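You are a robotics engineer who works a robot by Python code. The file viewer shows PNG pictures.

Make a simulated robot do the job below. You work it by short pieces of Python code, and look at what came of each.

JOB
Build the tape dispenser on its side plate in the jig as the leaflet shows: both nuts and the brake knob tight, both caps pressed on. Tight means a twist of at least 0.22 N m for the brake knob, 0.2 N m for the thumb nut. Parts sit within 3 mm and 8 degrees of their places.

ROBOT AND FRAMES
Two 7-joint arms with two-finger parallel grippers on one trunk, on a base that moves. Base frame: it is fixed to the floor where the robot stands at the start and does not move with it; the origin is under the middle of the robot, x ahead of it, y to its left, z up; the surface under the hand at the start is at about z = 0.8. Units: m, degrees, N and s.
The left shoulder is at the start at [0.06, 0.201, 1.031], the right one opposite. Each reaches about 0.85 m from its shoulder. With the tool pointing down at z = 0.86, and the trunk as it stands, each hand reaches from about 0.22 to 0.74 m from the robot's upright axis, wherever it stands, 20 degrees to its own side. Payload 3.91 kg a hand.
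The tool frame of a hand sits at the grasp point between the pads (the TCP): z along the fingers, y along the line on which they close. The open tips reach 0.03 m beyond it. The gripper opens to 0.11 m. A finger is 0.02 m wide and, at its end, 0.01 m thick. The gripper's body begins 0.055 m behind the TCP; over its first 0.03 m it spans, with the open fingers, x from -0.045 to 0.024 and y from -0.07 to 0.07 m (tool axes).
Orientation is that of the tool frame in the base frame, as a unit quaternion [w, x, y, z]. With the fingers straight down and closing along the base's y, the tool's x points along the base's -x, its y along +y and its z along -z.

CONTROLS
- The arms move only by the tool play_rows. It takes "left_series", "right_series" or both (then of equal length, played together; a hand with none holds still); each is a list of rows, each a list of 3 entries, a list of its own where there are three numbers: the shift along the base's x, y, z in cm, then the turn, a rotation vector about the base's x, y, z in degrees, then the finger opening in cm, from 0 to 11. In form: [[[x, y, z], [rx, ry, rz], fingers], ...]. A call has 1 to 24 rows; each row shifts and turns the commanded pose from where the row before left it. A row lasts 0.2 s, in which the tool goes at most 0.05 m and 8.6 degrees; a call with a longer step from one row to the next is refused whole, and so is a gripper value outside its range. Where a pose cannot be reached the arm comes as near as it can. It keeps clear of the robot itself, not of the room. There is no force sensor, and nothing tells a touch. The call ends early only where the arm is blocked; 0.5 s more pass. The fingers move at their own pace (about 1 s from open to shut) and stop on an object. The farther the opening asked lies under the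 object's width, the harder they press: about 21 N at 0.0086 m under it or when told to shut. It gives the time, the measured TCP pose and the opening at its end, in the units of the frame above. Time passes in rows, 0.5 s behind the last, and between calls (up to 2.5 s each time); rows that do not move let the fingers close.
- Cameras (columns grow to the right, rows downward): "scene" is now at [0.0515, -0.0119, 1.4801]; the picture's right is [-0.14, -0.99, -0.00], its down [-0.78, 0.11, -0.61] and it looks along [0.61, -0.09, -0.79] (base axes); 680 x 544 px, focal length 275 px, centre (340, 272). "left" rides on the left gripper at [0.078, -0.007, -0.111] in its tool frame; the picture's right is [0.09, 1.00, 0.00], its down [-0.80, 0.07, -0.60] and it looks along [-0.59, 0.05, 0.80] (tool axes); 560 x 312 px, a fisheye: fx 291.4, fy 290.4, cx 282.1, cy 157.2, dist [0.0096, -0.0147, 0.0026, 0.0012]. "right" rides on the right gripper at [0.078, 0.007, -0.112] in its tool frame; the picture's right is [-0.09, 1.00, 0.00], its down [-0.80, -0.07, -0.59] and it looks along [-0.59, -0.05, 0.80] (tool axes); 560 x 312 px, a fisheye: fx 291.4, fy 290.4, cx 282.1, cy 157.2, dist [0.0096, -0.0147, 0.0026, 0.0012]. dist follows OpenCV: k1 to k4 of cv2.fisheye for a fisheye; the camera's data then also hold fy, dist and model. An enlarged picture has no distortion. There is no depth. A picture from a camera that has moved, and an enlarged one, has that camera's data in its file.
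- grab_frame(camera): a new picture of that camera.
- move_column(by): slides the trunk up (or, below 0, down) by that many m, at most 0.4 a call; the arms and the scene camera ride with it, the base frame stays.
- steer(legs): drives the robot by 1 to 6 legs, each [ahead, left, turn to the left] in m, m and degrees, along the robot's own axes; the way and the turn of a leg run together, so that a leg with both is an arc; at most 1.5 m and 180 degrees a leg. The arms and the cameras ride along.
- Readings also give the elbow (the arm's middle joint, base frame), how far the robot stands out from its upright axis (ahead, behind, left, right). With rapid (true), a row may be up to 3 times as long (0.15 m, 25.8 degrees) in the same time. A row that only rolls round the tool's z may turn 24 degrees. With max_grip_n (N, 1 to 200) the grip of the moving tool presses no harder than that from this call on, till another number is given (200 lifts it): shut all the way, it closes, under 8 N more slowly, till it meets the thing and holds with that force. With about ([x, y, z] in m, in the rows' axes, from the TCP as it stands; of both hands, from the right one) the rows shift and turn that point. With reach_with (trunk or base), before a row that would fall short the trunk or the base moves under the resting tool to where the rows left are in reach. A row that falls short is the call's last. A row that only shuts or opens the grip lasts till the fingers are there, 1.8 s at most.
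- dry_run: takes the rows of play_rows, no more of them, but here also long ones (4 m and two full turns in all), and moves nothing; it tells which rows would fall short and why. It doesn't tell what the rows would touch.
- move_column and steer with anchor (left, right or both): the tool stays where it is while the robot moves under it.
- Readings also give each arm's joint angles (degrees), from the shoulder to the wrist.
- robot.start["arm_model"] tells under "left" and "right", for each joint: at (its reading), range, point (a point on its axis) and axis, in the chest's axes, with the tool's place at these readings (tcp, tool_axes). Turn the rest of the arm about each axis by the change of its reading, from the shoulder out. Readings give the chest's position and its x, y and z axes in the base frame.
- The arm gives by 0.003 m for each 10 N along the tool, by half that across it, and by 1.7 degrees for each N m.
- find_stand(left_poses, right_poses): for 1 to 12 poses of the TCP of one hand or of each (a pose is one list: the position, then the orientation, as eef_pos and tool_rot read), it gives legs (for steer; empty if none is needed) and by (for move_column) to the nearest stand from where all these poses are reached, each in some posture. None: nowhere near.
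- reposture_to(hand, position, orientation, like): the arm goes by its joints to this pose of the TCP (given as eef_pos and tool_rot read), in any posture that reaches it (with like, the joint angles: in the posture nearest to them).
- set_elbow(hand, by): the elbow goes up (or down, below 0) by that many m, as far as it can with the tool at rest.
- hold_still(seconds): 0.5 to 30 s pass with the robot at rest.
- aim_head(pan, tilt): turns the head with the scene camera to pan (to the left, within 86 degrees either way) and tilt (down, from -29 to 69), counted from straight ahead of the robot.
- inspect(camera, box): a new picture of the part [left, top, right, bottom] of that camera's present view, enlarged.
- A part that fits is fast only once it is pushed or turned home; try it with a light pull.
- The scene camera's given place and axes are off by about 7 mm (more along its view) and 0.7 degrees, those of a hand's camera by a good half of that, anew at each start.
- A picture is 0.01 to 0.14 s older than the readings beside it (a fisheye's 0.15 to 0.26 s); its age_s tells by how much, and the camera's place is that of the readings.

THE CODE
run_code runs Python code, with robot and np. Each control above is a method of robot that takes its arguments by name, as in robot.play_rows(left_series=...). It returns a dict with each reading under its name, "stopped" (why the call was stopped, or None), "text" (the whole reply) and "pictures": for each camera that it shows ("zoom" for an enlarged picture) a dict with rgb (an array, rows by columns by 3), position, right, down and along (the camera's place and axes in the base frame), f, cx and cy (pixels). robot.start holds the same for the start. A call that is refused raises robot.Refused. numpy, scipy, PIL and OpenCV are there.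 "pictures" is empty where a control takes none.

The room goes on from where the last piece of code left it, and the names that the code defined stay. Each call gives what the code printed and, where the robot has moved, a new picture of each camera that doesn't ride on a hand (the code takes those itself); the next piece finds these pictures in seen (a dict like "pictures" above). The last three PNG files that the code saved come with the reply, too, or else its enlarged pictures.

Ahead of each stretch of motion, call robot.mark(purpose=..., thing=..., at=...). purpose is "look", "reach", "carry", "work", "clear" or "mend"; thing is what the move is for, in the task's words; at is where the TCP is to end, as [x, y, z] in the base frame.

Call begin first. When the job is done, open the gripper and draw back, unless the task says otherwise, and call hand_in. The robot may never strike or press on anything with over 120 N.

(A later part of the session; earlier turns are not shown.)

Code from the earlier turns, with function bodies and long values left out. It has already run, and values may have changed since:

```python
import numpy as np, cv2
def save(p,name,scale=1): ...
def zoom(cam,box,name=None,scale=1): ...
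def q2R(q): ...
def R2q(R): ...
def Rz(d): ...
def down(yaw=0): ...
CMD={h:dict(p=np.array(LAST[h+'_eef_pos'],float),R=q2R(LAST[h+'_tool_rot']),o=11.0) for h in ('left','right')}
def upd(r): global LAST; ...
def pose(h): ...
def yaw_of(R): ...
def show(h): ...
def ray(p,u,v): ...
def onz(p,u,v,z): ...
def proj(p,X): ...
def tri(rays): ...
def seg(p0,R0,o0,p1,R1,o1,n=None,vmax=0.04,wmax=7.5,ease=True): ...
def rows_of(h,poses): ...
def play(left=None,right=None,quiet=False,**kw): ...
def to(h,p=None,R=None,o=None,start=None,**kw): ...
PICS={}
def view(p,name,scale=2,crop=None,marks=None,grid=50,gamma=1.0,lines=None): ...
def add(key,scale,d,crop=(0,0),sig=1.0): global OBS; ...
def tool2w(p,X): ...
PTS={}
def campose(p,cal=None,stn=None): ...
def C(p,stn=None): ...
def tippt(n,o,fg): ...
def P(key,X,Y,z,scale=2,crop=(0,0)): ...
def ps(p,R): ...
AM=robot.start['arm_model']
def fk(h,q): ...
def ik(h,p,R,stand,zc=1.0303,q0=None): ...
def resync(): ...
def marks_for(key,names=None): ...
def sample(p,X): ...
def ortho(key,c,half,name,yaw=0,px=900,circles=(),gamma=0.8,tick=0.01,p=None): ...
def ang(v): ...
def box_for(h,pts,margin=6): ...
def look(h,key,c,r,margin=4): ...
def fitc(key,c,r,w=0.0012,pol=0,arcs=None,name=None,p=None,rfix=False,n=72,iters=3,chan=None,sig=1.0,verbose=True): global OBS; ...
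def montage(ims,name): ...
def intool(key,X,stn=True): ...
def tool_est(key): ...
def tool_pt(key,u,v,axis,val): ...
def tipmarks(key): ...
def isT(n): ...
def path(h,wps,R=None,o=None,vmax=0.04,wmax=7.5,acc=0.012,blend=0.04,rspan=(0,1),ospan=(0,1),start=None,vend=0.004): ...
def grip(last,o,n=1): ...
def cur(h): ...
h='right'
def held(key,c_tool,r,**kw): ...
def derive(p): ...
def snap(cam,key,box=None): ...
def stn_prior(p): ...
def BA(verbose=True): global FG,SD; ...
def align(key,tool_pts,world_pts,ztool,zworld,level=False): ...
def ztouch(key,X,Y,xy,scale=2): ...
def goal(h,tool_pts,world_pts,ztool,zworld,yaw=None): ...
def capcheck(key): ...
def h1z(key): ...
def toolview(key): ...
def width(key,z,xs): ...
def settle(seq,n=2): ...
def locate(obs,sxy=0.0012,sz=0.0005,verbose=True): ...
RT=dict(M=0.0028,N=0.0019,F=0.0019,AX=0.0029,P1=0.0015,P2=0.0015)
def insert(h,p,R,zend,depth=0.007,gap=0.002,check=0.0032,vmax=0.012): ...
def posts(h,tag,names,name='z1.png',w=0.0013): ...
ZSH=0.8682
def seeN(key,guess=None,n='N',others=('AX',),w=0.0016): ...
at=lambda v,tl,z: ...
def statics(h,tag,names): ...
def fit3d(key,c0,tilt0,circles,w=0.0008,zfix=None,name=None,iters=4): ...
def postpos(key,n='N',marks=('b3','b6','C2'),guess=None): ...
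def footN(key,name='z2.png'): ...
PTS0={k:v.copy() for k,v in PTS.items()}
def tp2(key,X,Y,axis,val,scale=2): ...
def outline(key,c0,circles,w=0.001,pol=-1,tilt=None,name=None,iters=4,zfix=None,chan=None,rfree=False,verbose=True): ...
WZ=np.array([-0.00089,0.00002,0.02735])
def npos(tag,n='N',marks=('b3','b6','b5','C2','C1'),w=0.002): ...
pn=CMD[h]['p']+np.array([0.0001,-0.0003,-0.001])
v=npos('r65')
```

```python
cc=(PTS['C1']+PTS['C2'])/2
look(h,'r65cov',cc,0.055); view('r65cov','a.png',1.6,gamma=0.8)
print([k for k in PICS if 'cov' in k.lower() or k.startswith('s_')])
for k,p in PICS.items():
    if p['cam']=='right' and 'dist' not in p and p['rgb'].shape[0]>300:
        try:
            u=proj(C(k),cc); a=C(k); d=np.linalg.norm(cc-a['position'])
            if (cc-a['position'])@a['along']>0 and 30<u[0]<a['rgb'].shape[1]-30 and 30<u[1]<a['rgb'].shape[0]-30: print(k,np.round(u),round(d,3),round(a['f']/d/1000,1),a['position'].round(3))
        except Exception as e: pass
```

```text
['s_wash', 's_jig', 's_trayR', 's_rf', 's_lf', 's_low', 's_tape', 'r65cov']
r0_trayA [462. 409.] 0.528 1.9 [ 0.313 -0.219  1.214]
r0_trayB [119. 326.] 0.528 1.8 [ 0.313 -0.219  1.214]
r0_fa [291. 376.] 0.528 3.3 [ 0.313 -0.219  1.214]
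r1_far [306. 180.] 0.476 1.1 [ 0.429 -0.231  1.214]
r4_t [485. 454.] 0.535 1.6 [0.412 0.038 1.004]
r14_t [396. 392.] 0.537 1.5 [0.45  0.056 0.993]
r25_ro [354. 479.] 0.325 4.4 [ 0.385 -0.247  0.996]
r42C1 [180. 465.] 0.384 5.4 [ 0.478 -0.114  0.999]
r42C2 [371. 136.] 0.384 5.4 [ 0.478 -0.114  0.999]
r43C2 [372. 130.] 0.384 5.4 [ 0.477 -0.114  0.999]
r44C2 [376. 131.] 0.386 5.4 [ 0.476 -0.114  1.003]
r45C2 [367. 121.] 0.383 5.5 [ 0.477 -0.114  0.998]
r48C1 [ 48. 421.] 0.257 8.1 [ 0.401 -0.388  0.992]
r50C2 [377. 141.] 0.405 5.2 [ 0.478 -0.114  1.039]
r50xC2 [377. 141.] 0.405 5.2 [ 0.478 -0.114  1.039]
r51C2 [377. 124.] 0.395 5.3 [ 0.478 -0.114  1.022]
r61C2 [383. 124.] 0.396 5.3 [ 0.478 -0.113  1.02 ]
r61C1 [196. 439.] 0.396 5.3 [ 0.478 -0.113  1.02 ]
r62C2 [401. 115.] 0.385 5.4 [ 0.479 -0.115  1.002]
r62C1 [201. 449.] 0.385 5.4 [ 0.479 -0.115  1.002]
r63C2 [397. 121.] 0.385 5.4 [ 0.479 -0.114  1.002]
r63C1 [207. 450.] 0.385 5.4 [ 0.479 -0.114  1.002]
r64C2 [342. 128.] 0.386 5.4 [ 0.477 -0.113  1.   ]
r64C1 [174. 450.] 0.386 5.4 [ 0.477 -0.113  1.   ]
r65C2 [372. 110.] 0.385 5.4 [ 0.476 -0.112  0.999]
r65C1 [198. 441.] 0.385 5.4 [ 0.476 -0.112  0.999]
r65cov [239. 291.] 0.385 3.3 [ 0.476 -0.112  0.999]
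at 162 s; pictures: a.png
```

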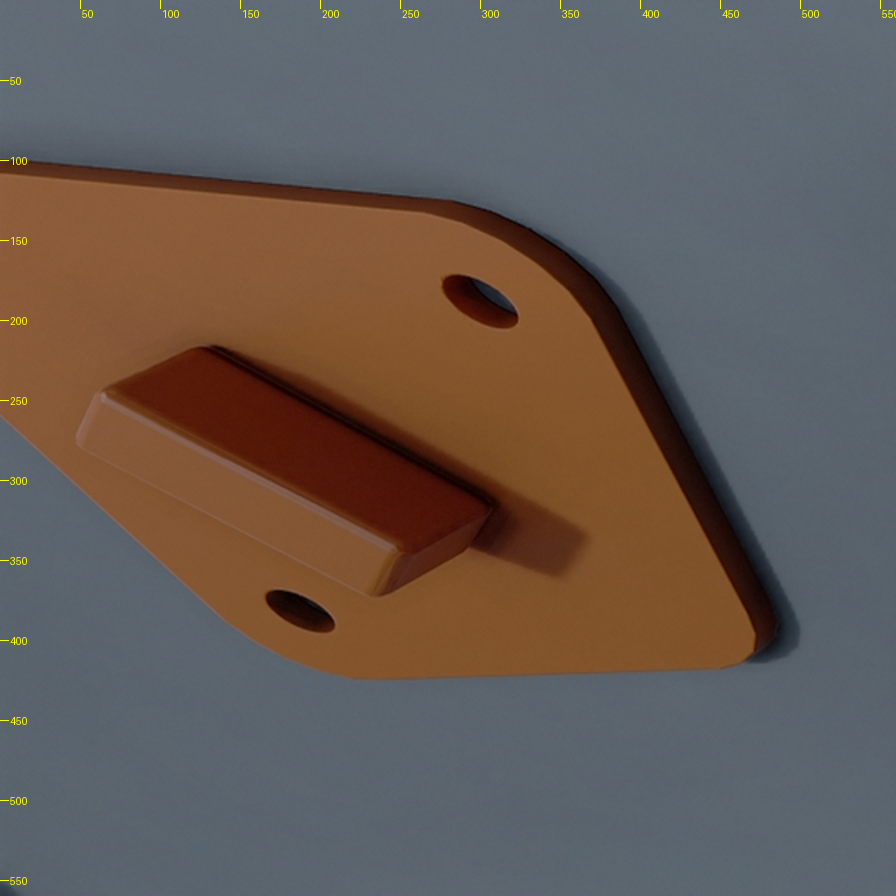

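```python
ZC=0.8085
b1_=P('r65cov',210,346,ZC,scale=1.6); b2_=P('r65cov',493,506,ZC,scale=1.6); print(b1_,b2_,np.linalg.norm(b1_-b2_),ang(b2_-b1_))
for zt in (0.818,0.820,0.822,0.824):
    T=[P('r65cov',*q,zt,scale=1.6) for q in ((102,393),(402,553),(375,596),(78,440))]; print(zt,np.round(T,4)[:,:2].tolist(),np.mean(T,0).round(4),np.linalg.norm(T[1]-T[2]).round(4))
print(cc,ang(PTS['C2']-PTS['C1']),ang(PTS['F']-PTS['N']),np.linalg.norm(PTS['C2']-PTS['C1']),np.linalg.norm(PTS0['F']-PTS0['N']))
ortho('r25_ro',np.r_[cc[:2],ZC],0.07,'a.png',px=800)
```

```text
[ 0.55832951 -0.43793615  0.8085    ] [ 0.58129282 -0.42436957  0.8085    ] 0.026671445494711347 30.574326761261354
0.818 [[0.5585, -0.4391], [0.5812, -0.425], [0.5866, -0.4337], [0.5638, -0.4477]] [ 0.5726 -0.4364  0.818 ] 0.0103
0.82 [[0.5576, -0.4355], [0.58, -0.4215], [0.5854, -0.4301], [0.5629, -0.444]] [ 0.5715 -0.4328  0.82  ] 0.0101
0.822 [[0.5567, -0.4319], [0.5789, -0.4181], [0.5842, -0.4266], [0.5619, -0.4403]] [ 0.5704 -0.4292  0.822 ] 0.01
0.824 [[0.5558, -0.4283], [0.5777, -0.4146], [0.583, -0.423], [0.5609, -0.4366]] [ 0.5694 -0.4256  0.824 ] 0.0099
[ 0.57481701 -0.43254246  0.80848225] -57.322422800282624 15.224812338558248 0.0710403780956611 0.07052075401320823
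at 162 s; pictures: a.png
```

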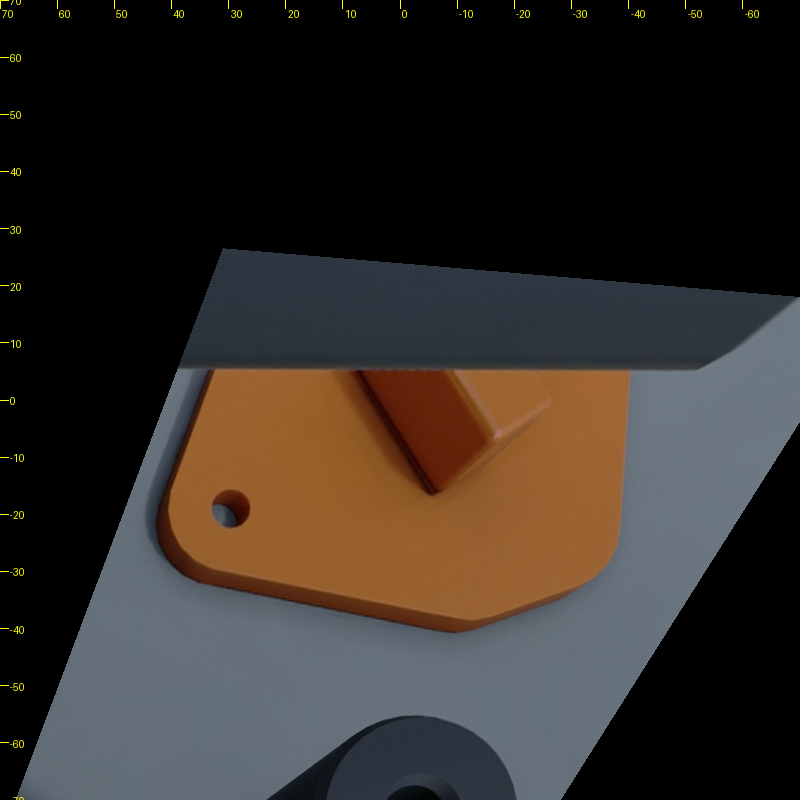

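```python
p0=CMD[h]['p'].copy()
robot.mark(purpose='clear',thing='second small white washer',at=[float(p0[0]),float(p0[1]),0.93])
r=play(right=grip(cur(h),2.8,1),quiet=True,max_grip_n=200)
look(h,'r66_w',PTS['N']-[0,0,0.012],0.018); view('r66_w','b.png',1.4,gamma=0.7)
pc=np.array([0.5722,-0.4353,0.860])
robot.mark(purpose='reach',thing='orange cover',at=[0.5722,-0.4353,0.839])
seq=path(h,[[p0[0],p0[1],0.95],[pc[0],pc[1],0.925],pc],R=down(32),o=3.0,rspan=(0.15,0.85),ospan=(0.3,0.6),blend=0.03,vend=0.003)
r=play(right=settle(seq))
snap(h,'r67'); look(h,'r67_c',[PTS['C1'],PTS['C2']],0.012); view('r67_c','a.png',2,gamma=0.8)
```

```text
right pos [ 0.5711 -0.4356  0.8606] cmd-diff mm [-1.1 -0.3  0.6] yaw 31.7 z [ 0.001 -0.002 -1.   ] rotdiff [-0.11 -0.03 -0.31] open 0.0294 J [41.5, 20.0, 0.6, 108.1, -23.8, 40.8, -26.0] t 165.6
at 166 s; pictures: scene, b.png, a.png
```

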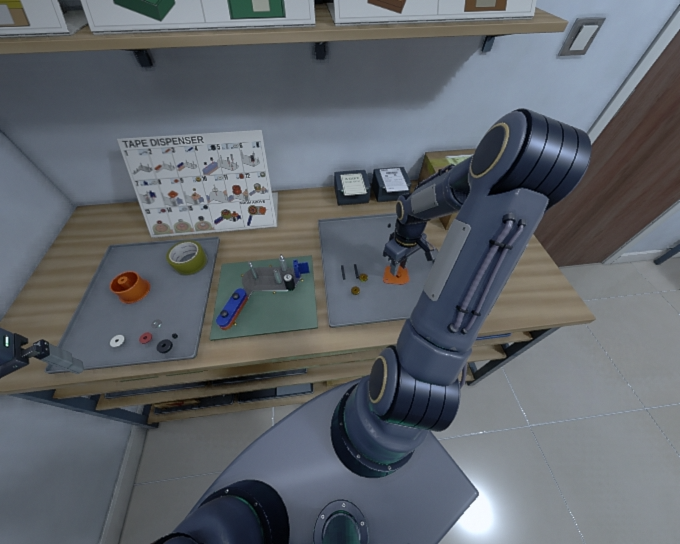

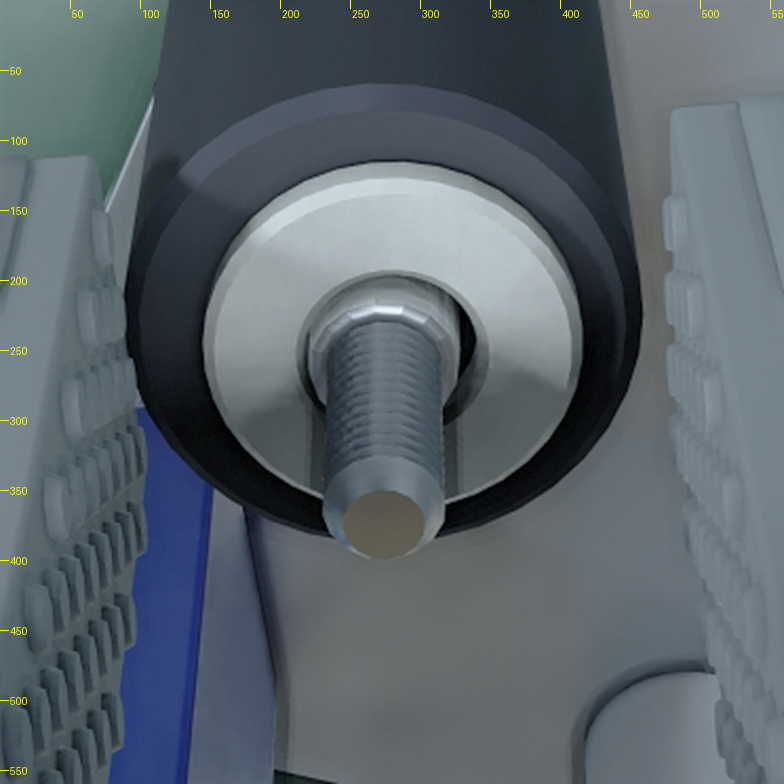

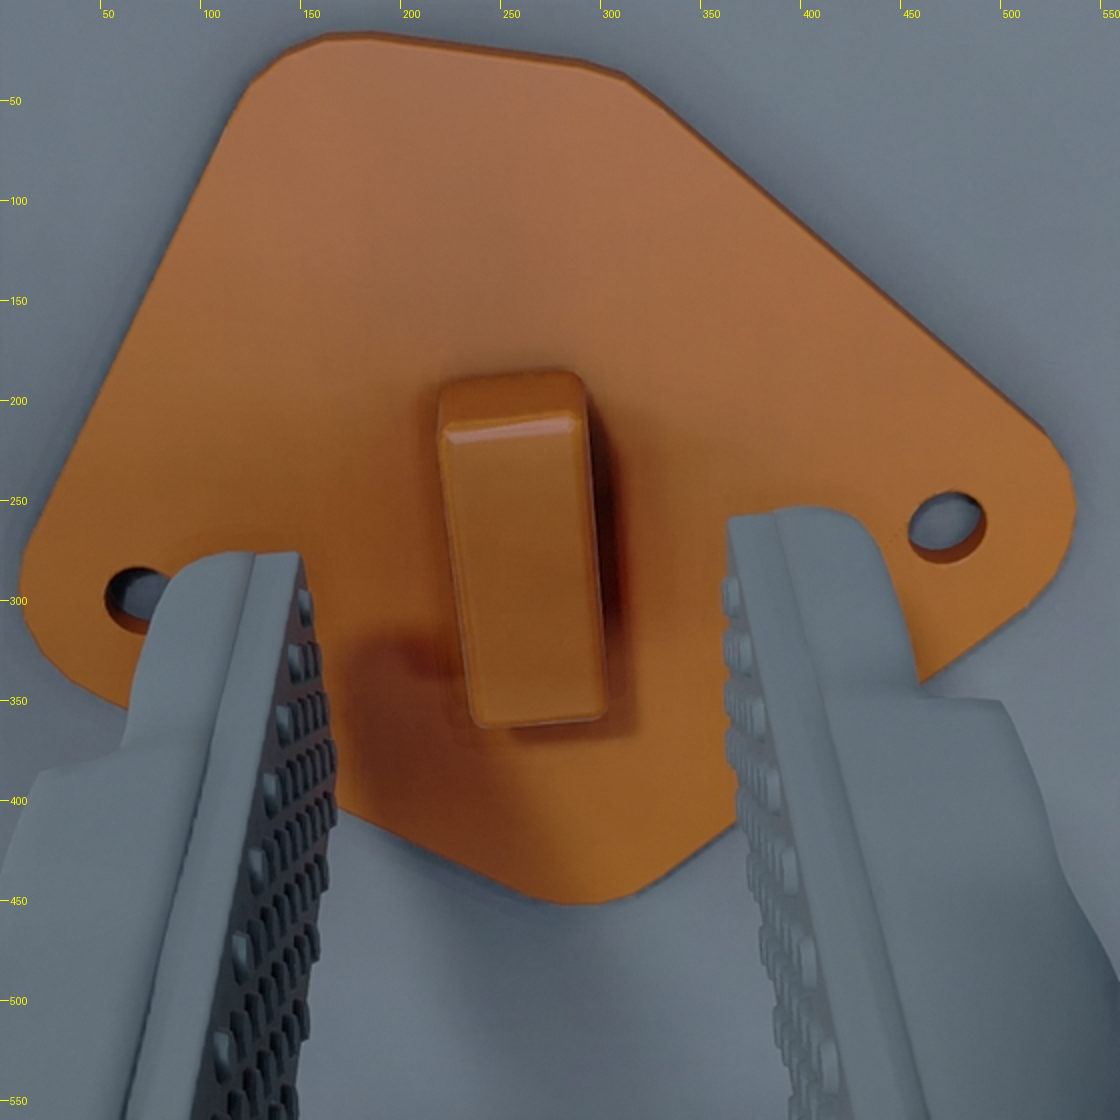

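```python
look(h,'r67C1',PTS['C1'],0.008); look(h,'r67C2',PTS['C2'],0.008)
zc=0.0525
c1,r1=held('r67C1',tp2('r67_c',947,527,2,zc),0.00335,w=0.0008,pol=0,arcs=[(-100,100)]); i1=held.im
c2,r2=held('r67C2',tp2('r67_c',140,600,2,zc),0.00335,w=0.0008,pol=0,arcs=[(-130,130)]); i2=held.im
montage([i1,i2],'a.png')
print(np.linalg.norm(c1-c2))
for zt in (0.0415,0.0425):
    T=np.array([tp2('r67_c',*q,2,zt) for q in ((440,425),(586,413),(607,716),(474,727))]); print((T*1000).round(2).tolist(),(T.mean(0)*1000).round(2), np.degrees(np.arctan2((T[0]+T[1]-T[2]-T[3])[1],(T[0]+T[1]-T[2]-T[3])[0])))
print((tp2('r67_c',510,375,2,zc)*1000).round(2))
```

```text
held [-3.46 36.41 52.5 ] d 6.68
held [ -4.34 -34.11  52.5 ] d 6.75
0.07053415720532552
[[14.14, -5.37, 41.5], [14.11, 5.97, 41.5], [-13.0, 6.09, 41.5], [-13.1, -5.33, 41.5]] [ 0.54  0.34 41.5 ] -0.1650999113603089
[[13.74, -5.44, 42.5], [13.7, 5.98, 42.5], [-13.59, 6.1, 42.5], [-13.69, -5.4, 42.5]] [4.00e-02 3.10e-01 4.25e+01] -0.16509991136030802
[1.347e+01 3.000e-02 5.250e+01]
at 166 s; pictures: a.png
```

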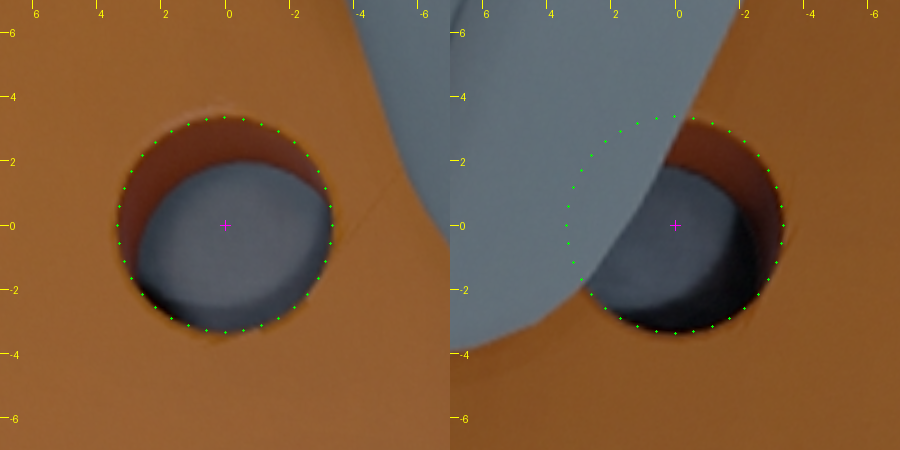

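```python
tp,tR=tool_est('r67_c'); pg=CMD[h]['p']+tR.apply([0.0005,0.0003,0.021]); print(pg)
seq=path(h,[pg],vmax=0.01,acc=0.004,vend=0.002)
r=play(right=seq+grip(seq[-1],0,2))
look(h,'r68C1',PTS['C1'],0.008); look(h,'r68C2',PTS['C2'],0.008); look(h,'r68_c',[PTS['C1'],PTS['C2']],0.012); view('r68_c','b.png',1.6,gamma=0.8)
def holes(tag,c1,c2,w=0.0012):
    for it in range(2):
        a,r1=held(tag+'C1',c1,0.00335,w=w,pol=0,arcs=[(-110,110)]); i1=held.im
        b,r2=held(tag+'C2',c2,0.00335,w=w,pol=0,arcs=[(-110,110)]); i2=held.im
        q=toolview(tag+'C1'); o=q['position']; s=0.07052/np.linalg.norm(a-b); c1,c2=o+(a-o)*s,o+(b-o)*s; w=0.0005
    montage([i1,i2],'a.png'); print('by scale',(c1*1000).round(2),(c2*1000).round(2)); return np.array([c1,c2])
CH=holes('r68',c1-[0.0005,0.0003,0.021],c2-[0.0005,0.0003,0.021])
```

```text
[ 0.57157352 -0.43533905  0.83900129]
right pos [ 0.5717 -0.4374  0.8407] cmd-diff mm [ 0.1 -2.1  1.7] yaw 31.7 z [-0.002 -0.001 -1.   ] rotdiff [-0.03  0.11 -0.31] open 0.0112 J [43.8, 22.9, 2.3, 108.4, -26.2, 37.9, -24.1] t 167.8
held [-4.7  36.01 31.5 ] d 6.68
held [ -4.16 -34.43  31.5 ] d 6.69
held [-4.78 36.04 31.65] d 6.69
held [ -4.24 -34.47  31.65] d 6.70
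by scale [-4.78 36.04 31.65] [ -4.24 -34.47  31.65]
at 168 s; pictures: scene, b.png, a.png
```

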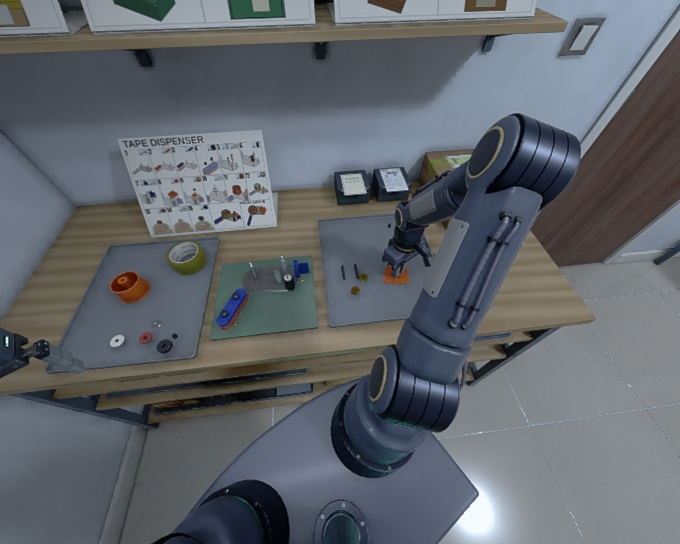

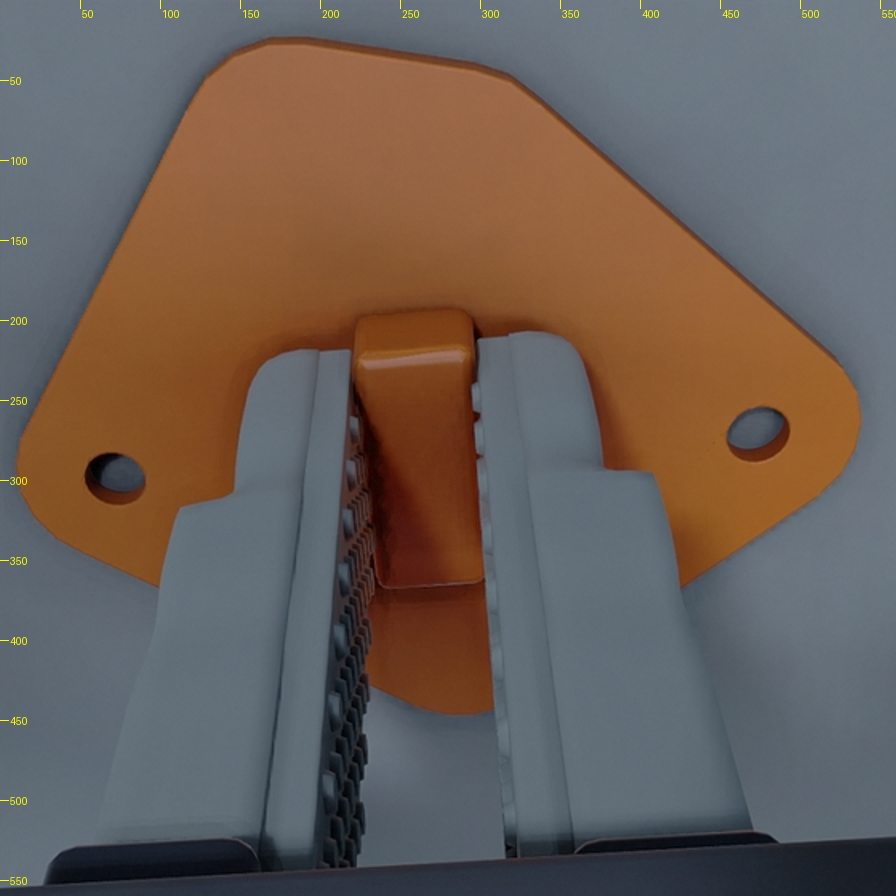

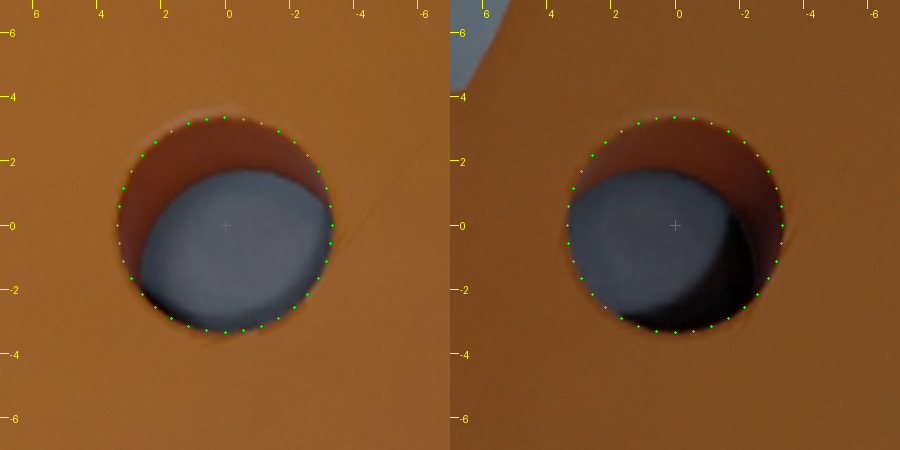

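```python
PTS['N']=np.array([0.5508,-0.1190,0.8835]); PTS['F']=np.array([0.6188,-0.1007,0.8838])
ph,Rh=goal(h,CH,[PTS['N'],PTS['F']],0.03465,0.8838+0.0025); print(ph,yaw_of(Rh))
robot.mark(purpose='carry',thing='orange cover',at=[float(ph[0]),float(ph[1]),0.902])
p0=CMD[h]['p'].copy()
seq=path(h,[[p0[0],p0[1],0.93],[ph[0],ph[1]-0.03,0.955],[ph[0],ph[1],0.945],ph],R=Rh,rspan=(0.1,0.8),blend=0.03,vend=0.002,acc=0.009)
r=play(right=settle(seq))
def thru(tag):
    tp,tR=tool_est(tag)
    for i,n in enumerate(('C1','C2')): look(h,tag+n,tp+tR.apply(CH[i]),0.008)
snap(h,'r69'); thru('r69'); CH2=holes('r69',CH[0],CH[1],w=0.0005)
view('r69','b.png',2,gamma=0.7,marks=marks_for('r69',['N','M','b4','F','b3','b5','AX','b6']))
```

```text
[ 0.58676193 -0.11438966  0.91995   ] 105.50008632238331
right pos [ 0.5871 -0.1144  0.9212] cmd-diff mm [ 0.3 -0.   1.3] yaw 105.1 z [-0.003 -0.    -1.   ] rotdiff [-0.02  0.16 -0.39] open 0.0111 J [11.0, 37.5, 23.0, 91.0, -38.4, 62.9, -46.4] t 171.9
held [-4.64 36.06 31.65] d 6.72
held [ -4.35 -34.46  31.65] d 6.73
held [-4.64 36.06 31.66] d 6.72
held [ -4.35 -34.46  31.66] d 6.73
by scale [-4.64 36.06 31.66] [ -4.35 -34.46  31.66]
at 172 s; pictures: scene, a.png, b.png
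```

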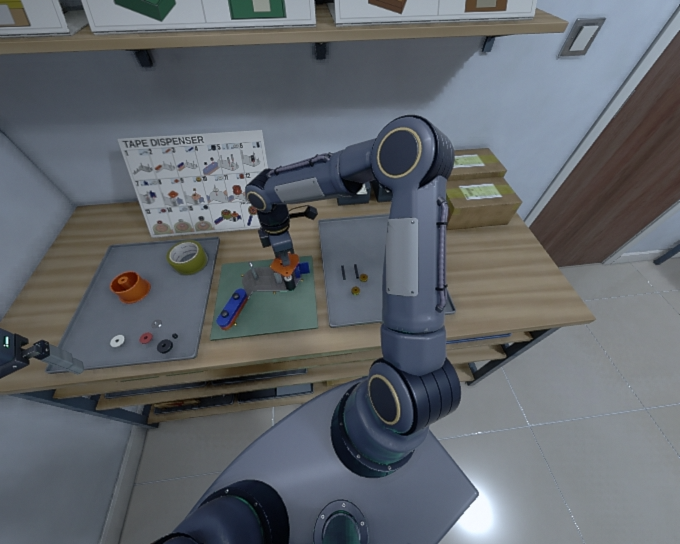

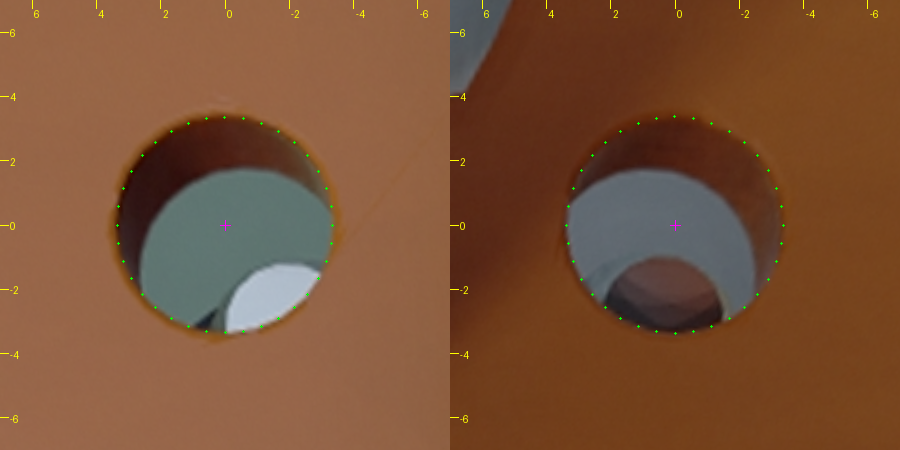

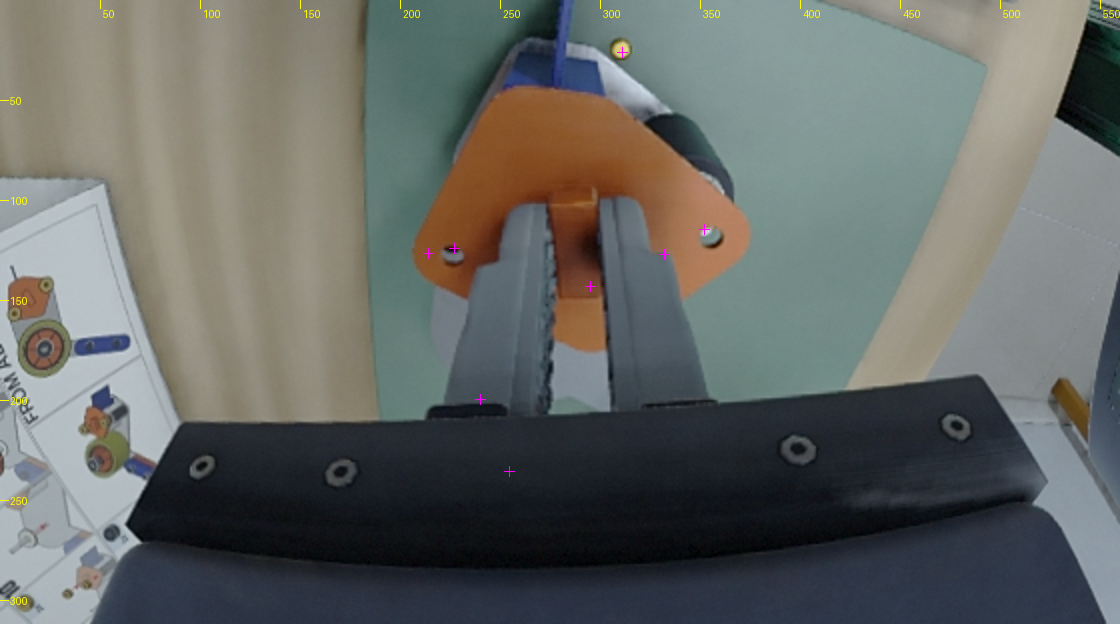

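```python
CH=CH2
a,_=held('r69C1',np.array([-0.00453,0.03515,0.03715]),0.002,w=0.0003,arcs=[(95,200)],rfix=True); i1=held.im
b,_=held('r69C2',np.array([-0.00449,-0.03573,0.03715]),0.002,w=0.0003,arcs=[(110,260)],rfix=True); i2=held.im
montage([i1,i2],'a.png')
o=toolview('r69C1')['position']; s=0.07052/np.linalg.norm(a-b); a2,b2=o+(a-o)*s,o+(b-o)*s
print((a2*1000).round(2),(b2*1000).round(2),((np.array([a2,b2])-CH)*1000).round(2))
```

```text
held [-4.52 35.3  37.15] d 4.00
held [ -4.42 -35.63  37.15] d 4.00
[-4.08 35.12 36.33] [ -3.98 -35.4   36.33] [[ 0.57 -0.94  4.68]
 [ 0.37 -0.94  4.68]]
at 172 s; pictures: a.png
```

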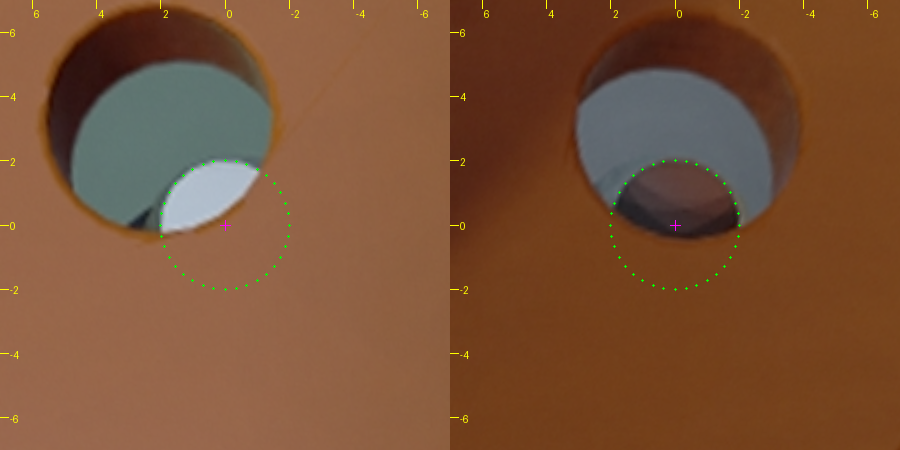

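```python
tp,tR=tool_est('r69'); pn=CMD[h]['p']+tR.apply([0.0004,-0.00095,0])*[1,1,0]; R0=CMD[h]['R']; z0=pn[2]
r=play(right=settle([(pn,R0,0)]+[(pn-[0,0,d],R0,0) for d in (0.001,0.003,0.005,0.007)],1))
snap(h,'r70'); thru('r70'); CH3=holes('r70',CH[0],CH[1],w=0.0004)
look(h,'r70_c',[PTS['N'],PTS['F']],0.014); view('r70_c','b.png',1.8,gamma=0.7)
```

```text
right pos [ 0.5868 -0.1142  0.9163] cmd-diff mm [-1.   0.3  3.4] yaw 105.1 z [-0.003 -0.    -1.   ] rotdiff [-0.02  0.16 -0.39] open 0.0111 J [11.1, 38.2, 22.6, 91.2, -38.8, 62.1, -46.2] t 173.2
held [-4.64 36.07 31.66] d 6.69
held [ -4.38 -34.45  31.66] d 6.72
held [-4.64 36.07 31.65] d 6.69
held [ -4.3  -34.28  31.65] d 6.41
by scale [-4.83 36.15 31.98] [ -4.49 -34.37  31.98]
at 173 s; pictures: scene, a.png, b.png
```

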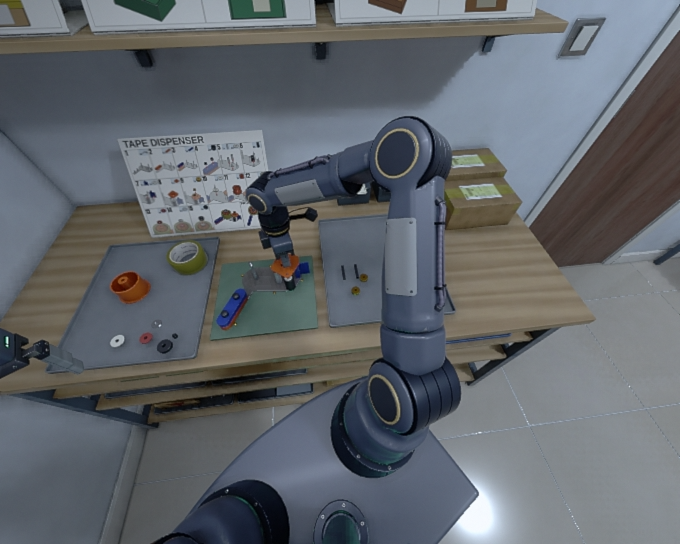

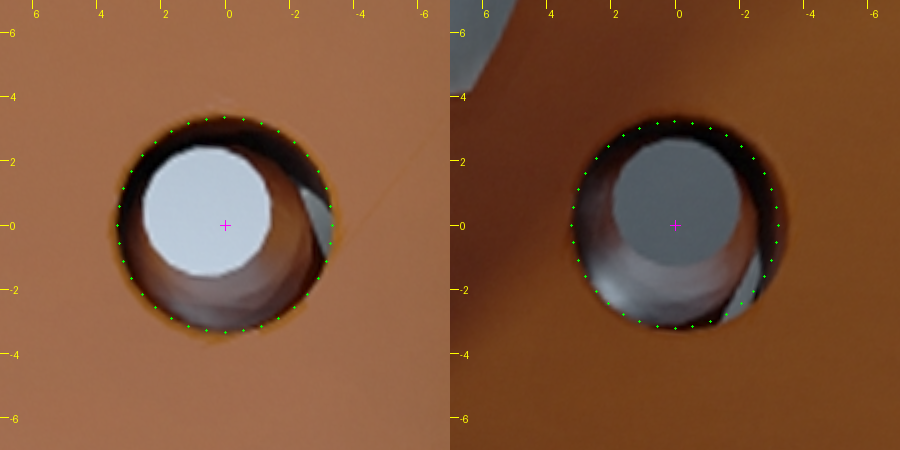

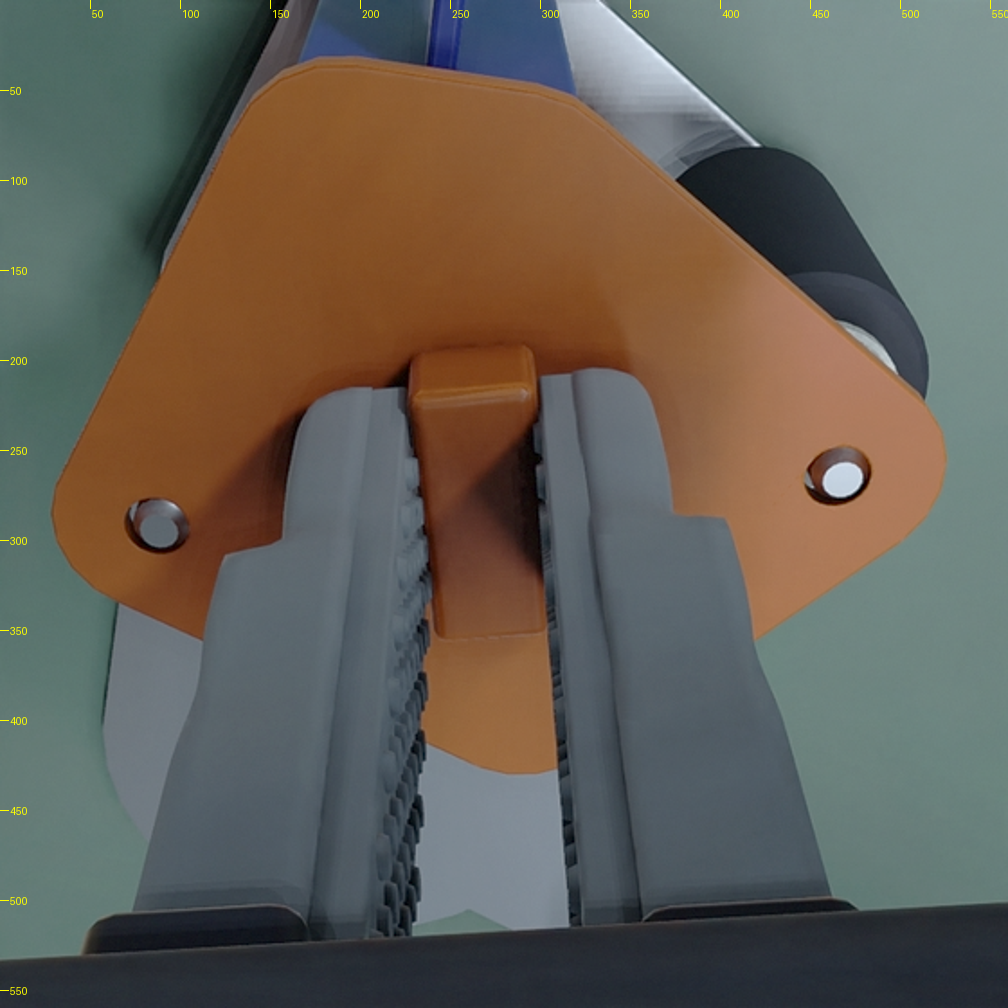

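```python
pn=CMD[h]['p']+tR.apply([0,0.0003,0])*[1,1,0]
r=play(right=settle(path(h,[pn-[0,0,0.002],pn-[0,0,0.012]],vmax=0.004,acc=0.003,vend=0.002,blend=0.001),1))
snap(h,'r71'); look(h,'r71_c',[PTS['N'],PTS['F']],0.018); view('r71_c','b.png',1.8,gamma=0.7)
ob=posts(h,'r71',['N','F'],name='a.png',w=0.002)
a,b=[intool(k,c) for k,n,c in ob]; o=toolview('r71N')['position']; s=0.07052/np.linalg.norm(a-b); print(((o+(a-o)*s)*1000).round(2),((o+(b-o)*s)*1000).round(2))
```

```text
right pos [ 0.5878 -0.1139  0.9042] cmd-diff mm [0.3 0.7 3.3] yaw 105.1 z [-0.002  0.001 -1.   ] rotdiff [ 0.07  0.09 -0.39] open 0.0111 J [11.3, 39.2, 22.1, 91.6, -39.4, 60.6, -45.8] t 174.3
fit r71N [ 0.55009 -0.1188   0.8835 ] d 4.03 mad 0.009 n 72
fit r71F [ 0.61918 -0.10053  0.8838 ] d 4.02 mad 0.023 n 71
[-4.32 36.26 19.92] [ -3.89 -34.26  19.42]
at 174 s; pictures: scene, b.png, a.png
```

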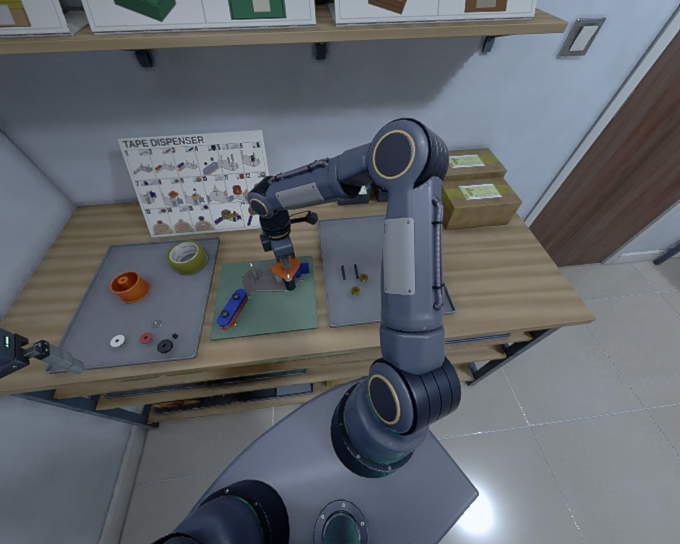

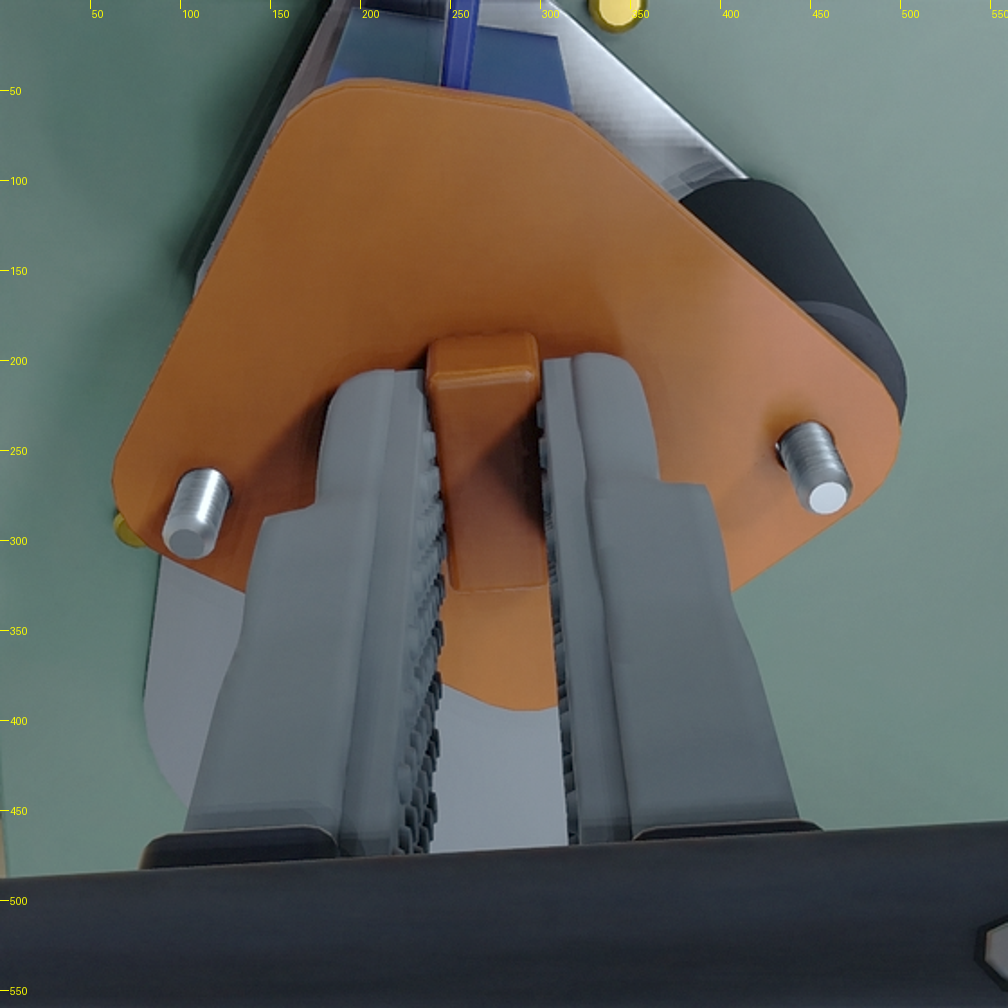

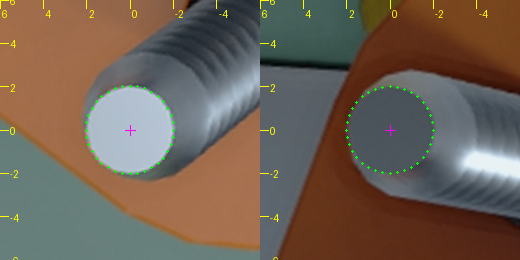

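```python
print(AM['right']['range'])
for n in ('NU1','NU2','N','F'):
    for yaw in (200,180,150,90,0,-90,-110):
        q,e,m,el=ik(h,np.r_[PTS[n][:2],0.905 if n in 'NF' else 0.837],down(yaw),(0.049,-0.197,30),q0=[11,39,22,91,-39,60,np.clip(58-yaw,-150,150)]); print(n,yaw,q.round(0),round(e,1))
ortho('r61',np.array([0.565,-0.315,0.811]),0.07,'a.png',px=800) if False else None
view('s_trayR','a.png',1.5)
```

```text
[[-129.0, 129.0], [-84.0, 118.0], [-147.0, 147.0], [2.0, 152.0], [-164.0, 164.0], [-115.0, 115.0], [-172.0, 172.0]]
NU1 200 [  43.   26.   25.  120.  -50.   40. -150.] 0.0
NU1 180 [  41.   26.   23.  120.  -49.   39. -131.] 0.0
NU1 150 [  37.   26.   19.  120.  -47.   38. -102.] 0.0
NU1 90 [ 31.  25.  11. 120. -42.  36. -46.] 0.0
NU1 0 [ 19.  24.  -3. 120. -34.  33.  36.] 0.0
NU1 -90 [  2.  26. -24. 120. -17.  29. 112.] 0.0
NU1 -110 [ -4.  27. -30. 120. -10.  28. 126.] 0.0
NU2 200 [  47.   29.   25.  111.  -47.   43. -160.] 0.0
NU2 180 [  45.   28.   23.  111.  -45.   43. -141.] 0.0
NU2 150 [  42.   28.   19.  111.  -43.   41. -113.] 0.0
NU2 90 [ 36.  27.  11. 111. -38.  39. -57.] 0.0
NU2 0 [ 24.  27.  -3. 111. -29.  36.  25.] 0.0
NU2 -90 [  9.  28. -22. 111. -14.  34. 103.] 0.0
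NU2 -110 [  5.  29. -27. 111.  -9.  33. 119.] 0.0
N 200 [  17.   38.   31.   99.  -45.   61. -133.] 0.0
N 180 [  15.   37.   29.   99.  -44.   60. -114.] 0.0
N 150 [ 13.  36.  26.  99. -42.  59. -85.] 0.0
N 90 [  7.  35.  18.  99. -37.  57. -28.] 0.0
N 0 [ -1.  34.   6.  99. -29.  54.  56.] 0.0
N -90 [-13.  34.  -9.  99. -19.  51. 138.] 0.0
N -110 [-16.  35. -13.  99. -16.  50. 156.] 0.0
F 200 [  14.   45.   28.   82.  -44.   67. -141.] 0.0
F 180 [  13.   45.   26.   82.  -42.   66. -122.] 0.0
F 150 [ 11.  44.  23.  82. -40.  65. -93.] 0.0
F 90 [  7.  43.  17.  82. -36.  63. -36.] 0.0
F 0 [  0.  42.   5.  82. -27.  60.  48.] 0.0
F -90 [ -9.  42.  -9.  82. -17.  58. 131.] 0.0
F -110 [-11.  43. -12.  82. -14.  57. 150.] 0.0
at 174 s; pictures: a.png
```

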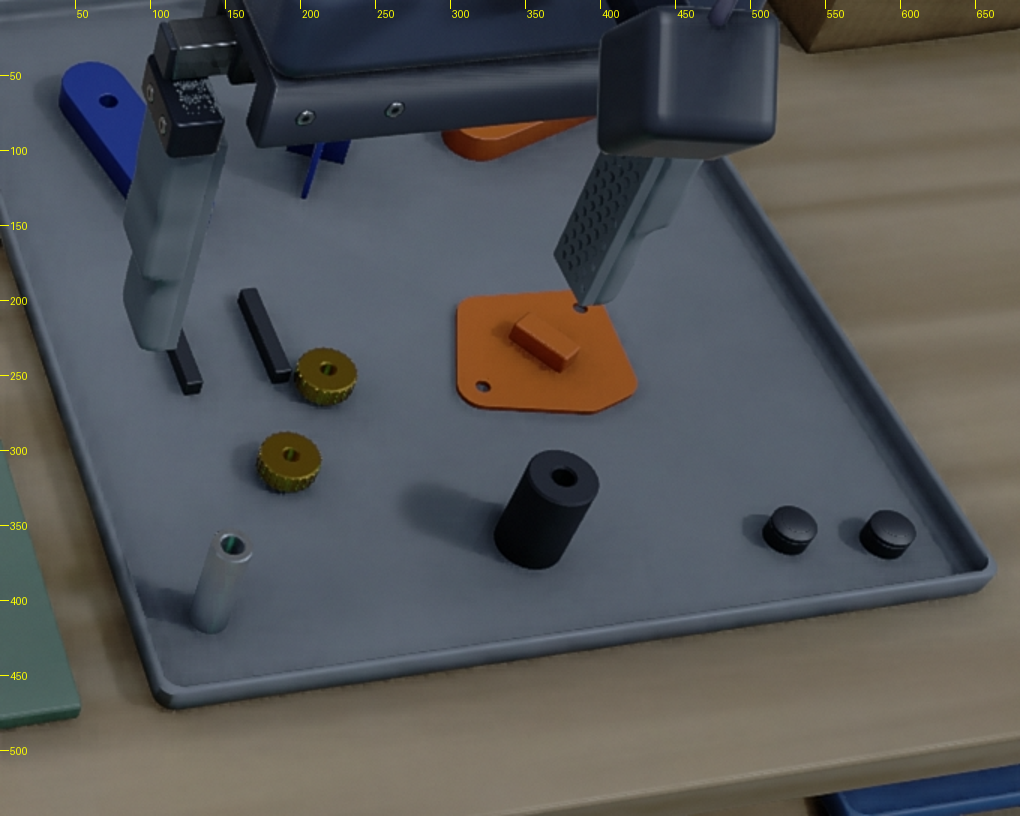

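```python
p0=CMD[h]['p'].copy()
robot.mark(purpose='clear',thing='orange cover',at=[float(p0[0]),float(p0[1]),0.94])
r=play(right=grip(cur(h),2.2,1),quiet=True)
pn1=np.array([0.5240,-0.3045,0.858])
robot.mark(purpose='reach',thing='first brass thumb nut',at=[0.524,-0.3045,0.837])
seq=path(h,[[p0[0],p0[1],0.955],[pn1[0],pn1[1],0.925],pn1],R=[0,0,np.radians(185-105.5)],o=3.8,rspan=(0.15,0.85),ospan=(0.25,0.6),blend=0.03,vend=0.003)
r=play(right=settle(seq))
snap(h,'r72'); look(h,'r72_n',PTS['NU1']-[0,0,0.004],0.018); view('r72_n','a.png',1.6,gamma=0.8); view('r72','b.png',2,gamma=0.8)
```

```text
right pos [ 0.5234 -0.3046  0.8608] cmd-diff mm [-0.6 -0.1  2.8] yaw -175.4 z [-0.004  0.004 -1.   ] rotdiff [ 0.22  0.24 -0.41] open 0.038 J [46.5, 23.1, 31.2, 120.1, -47.1, 43.9, -136.6] t 178.8
at 179 s; pictures: scene, a.png, b.png
```

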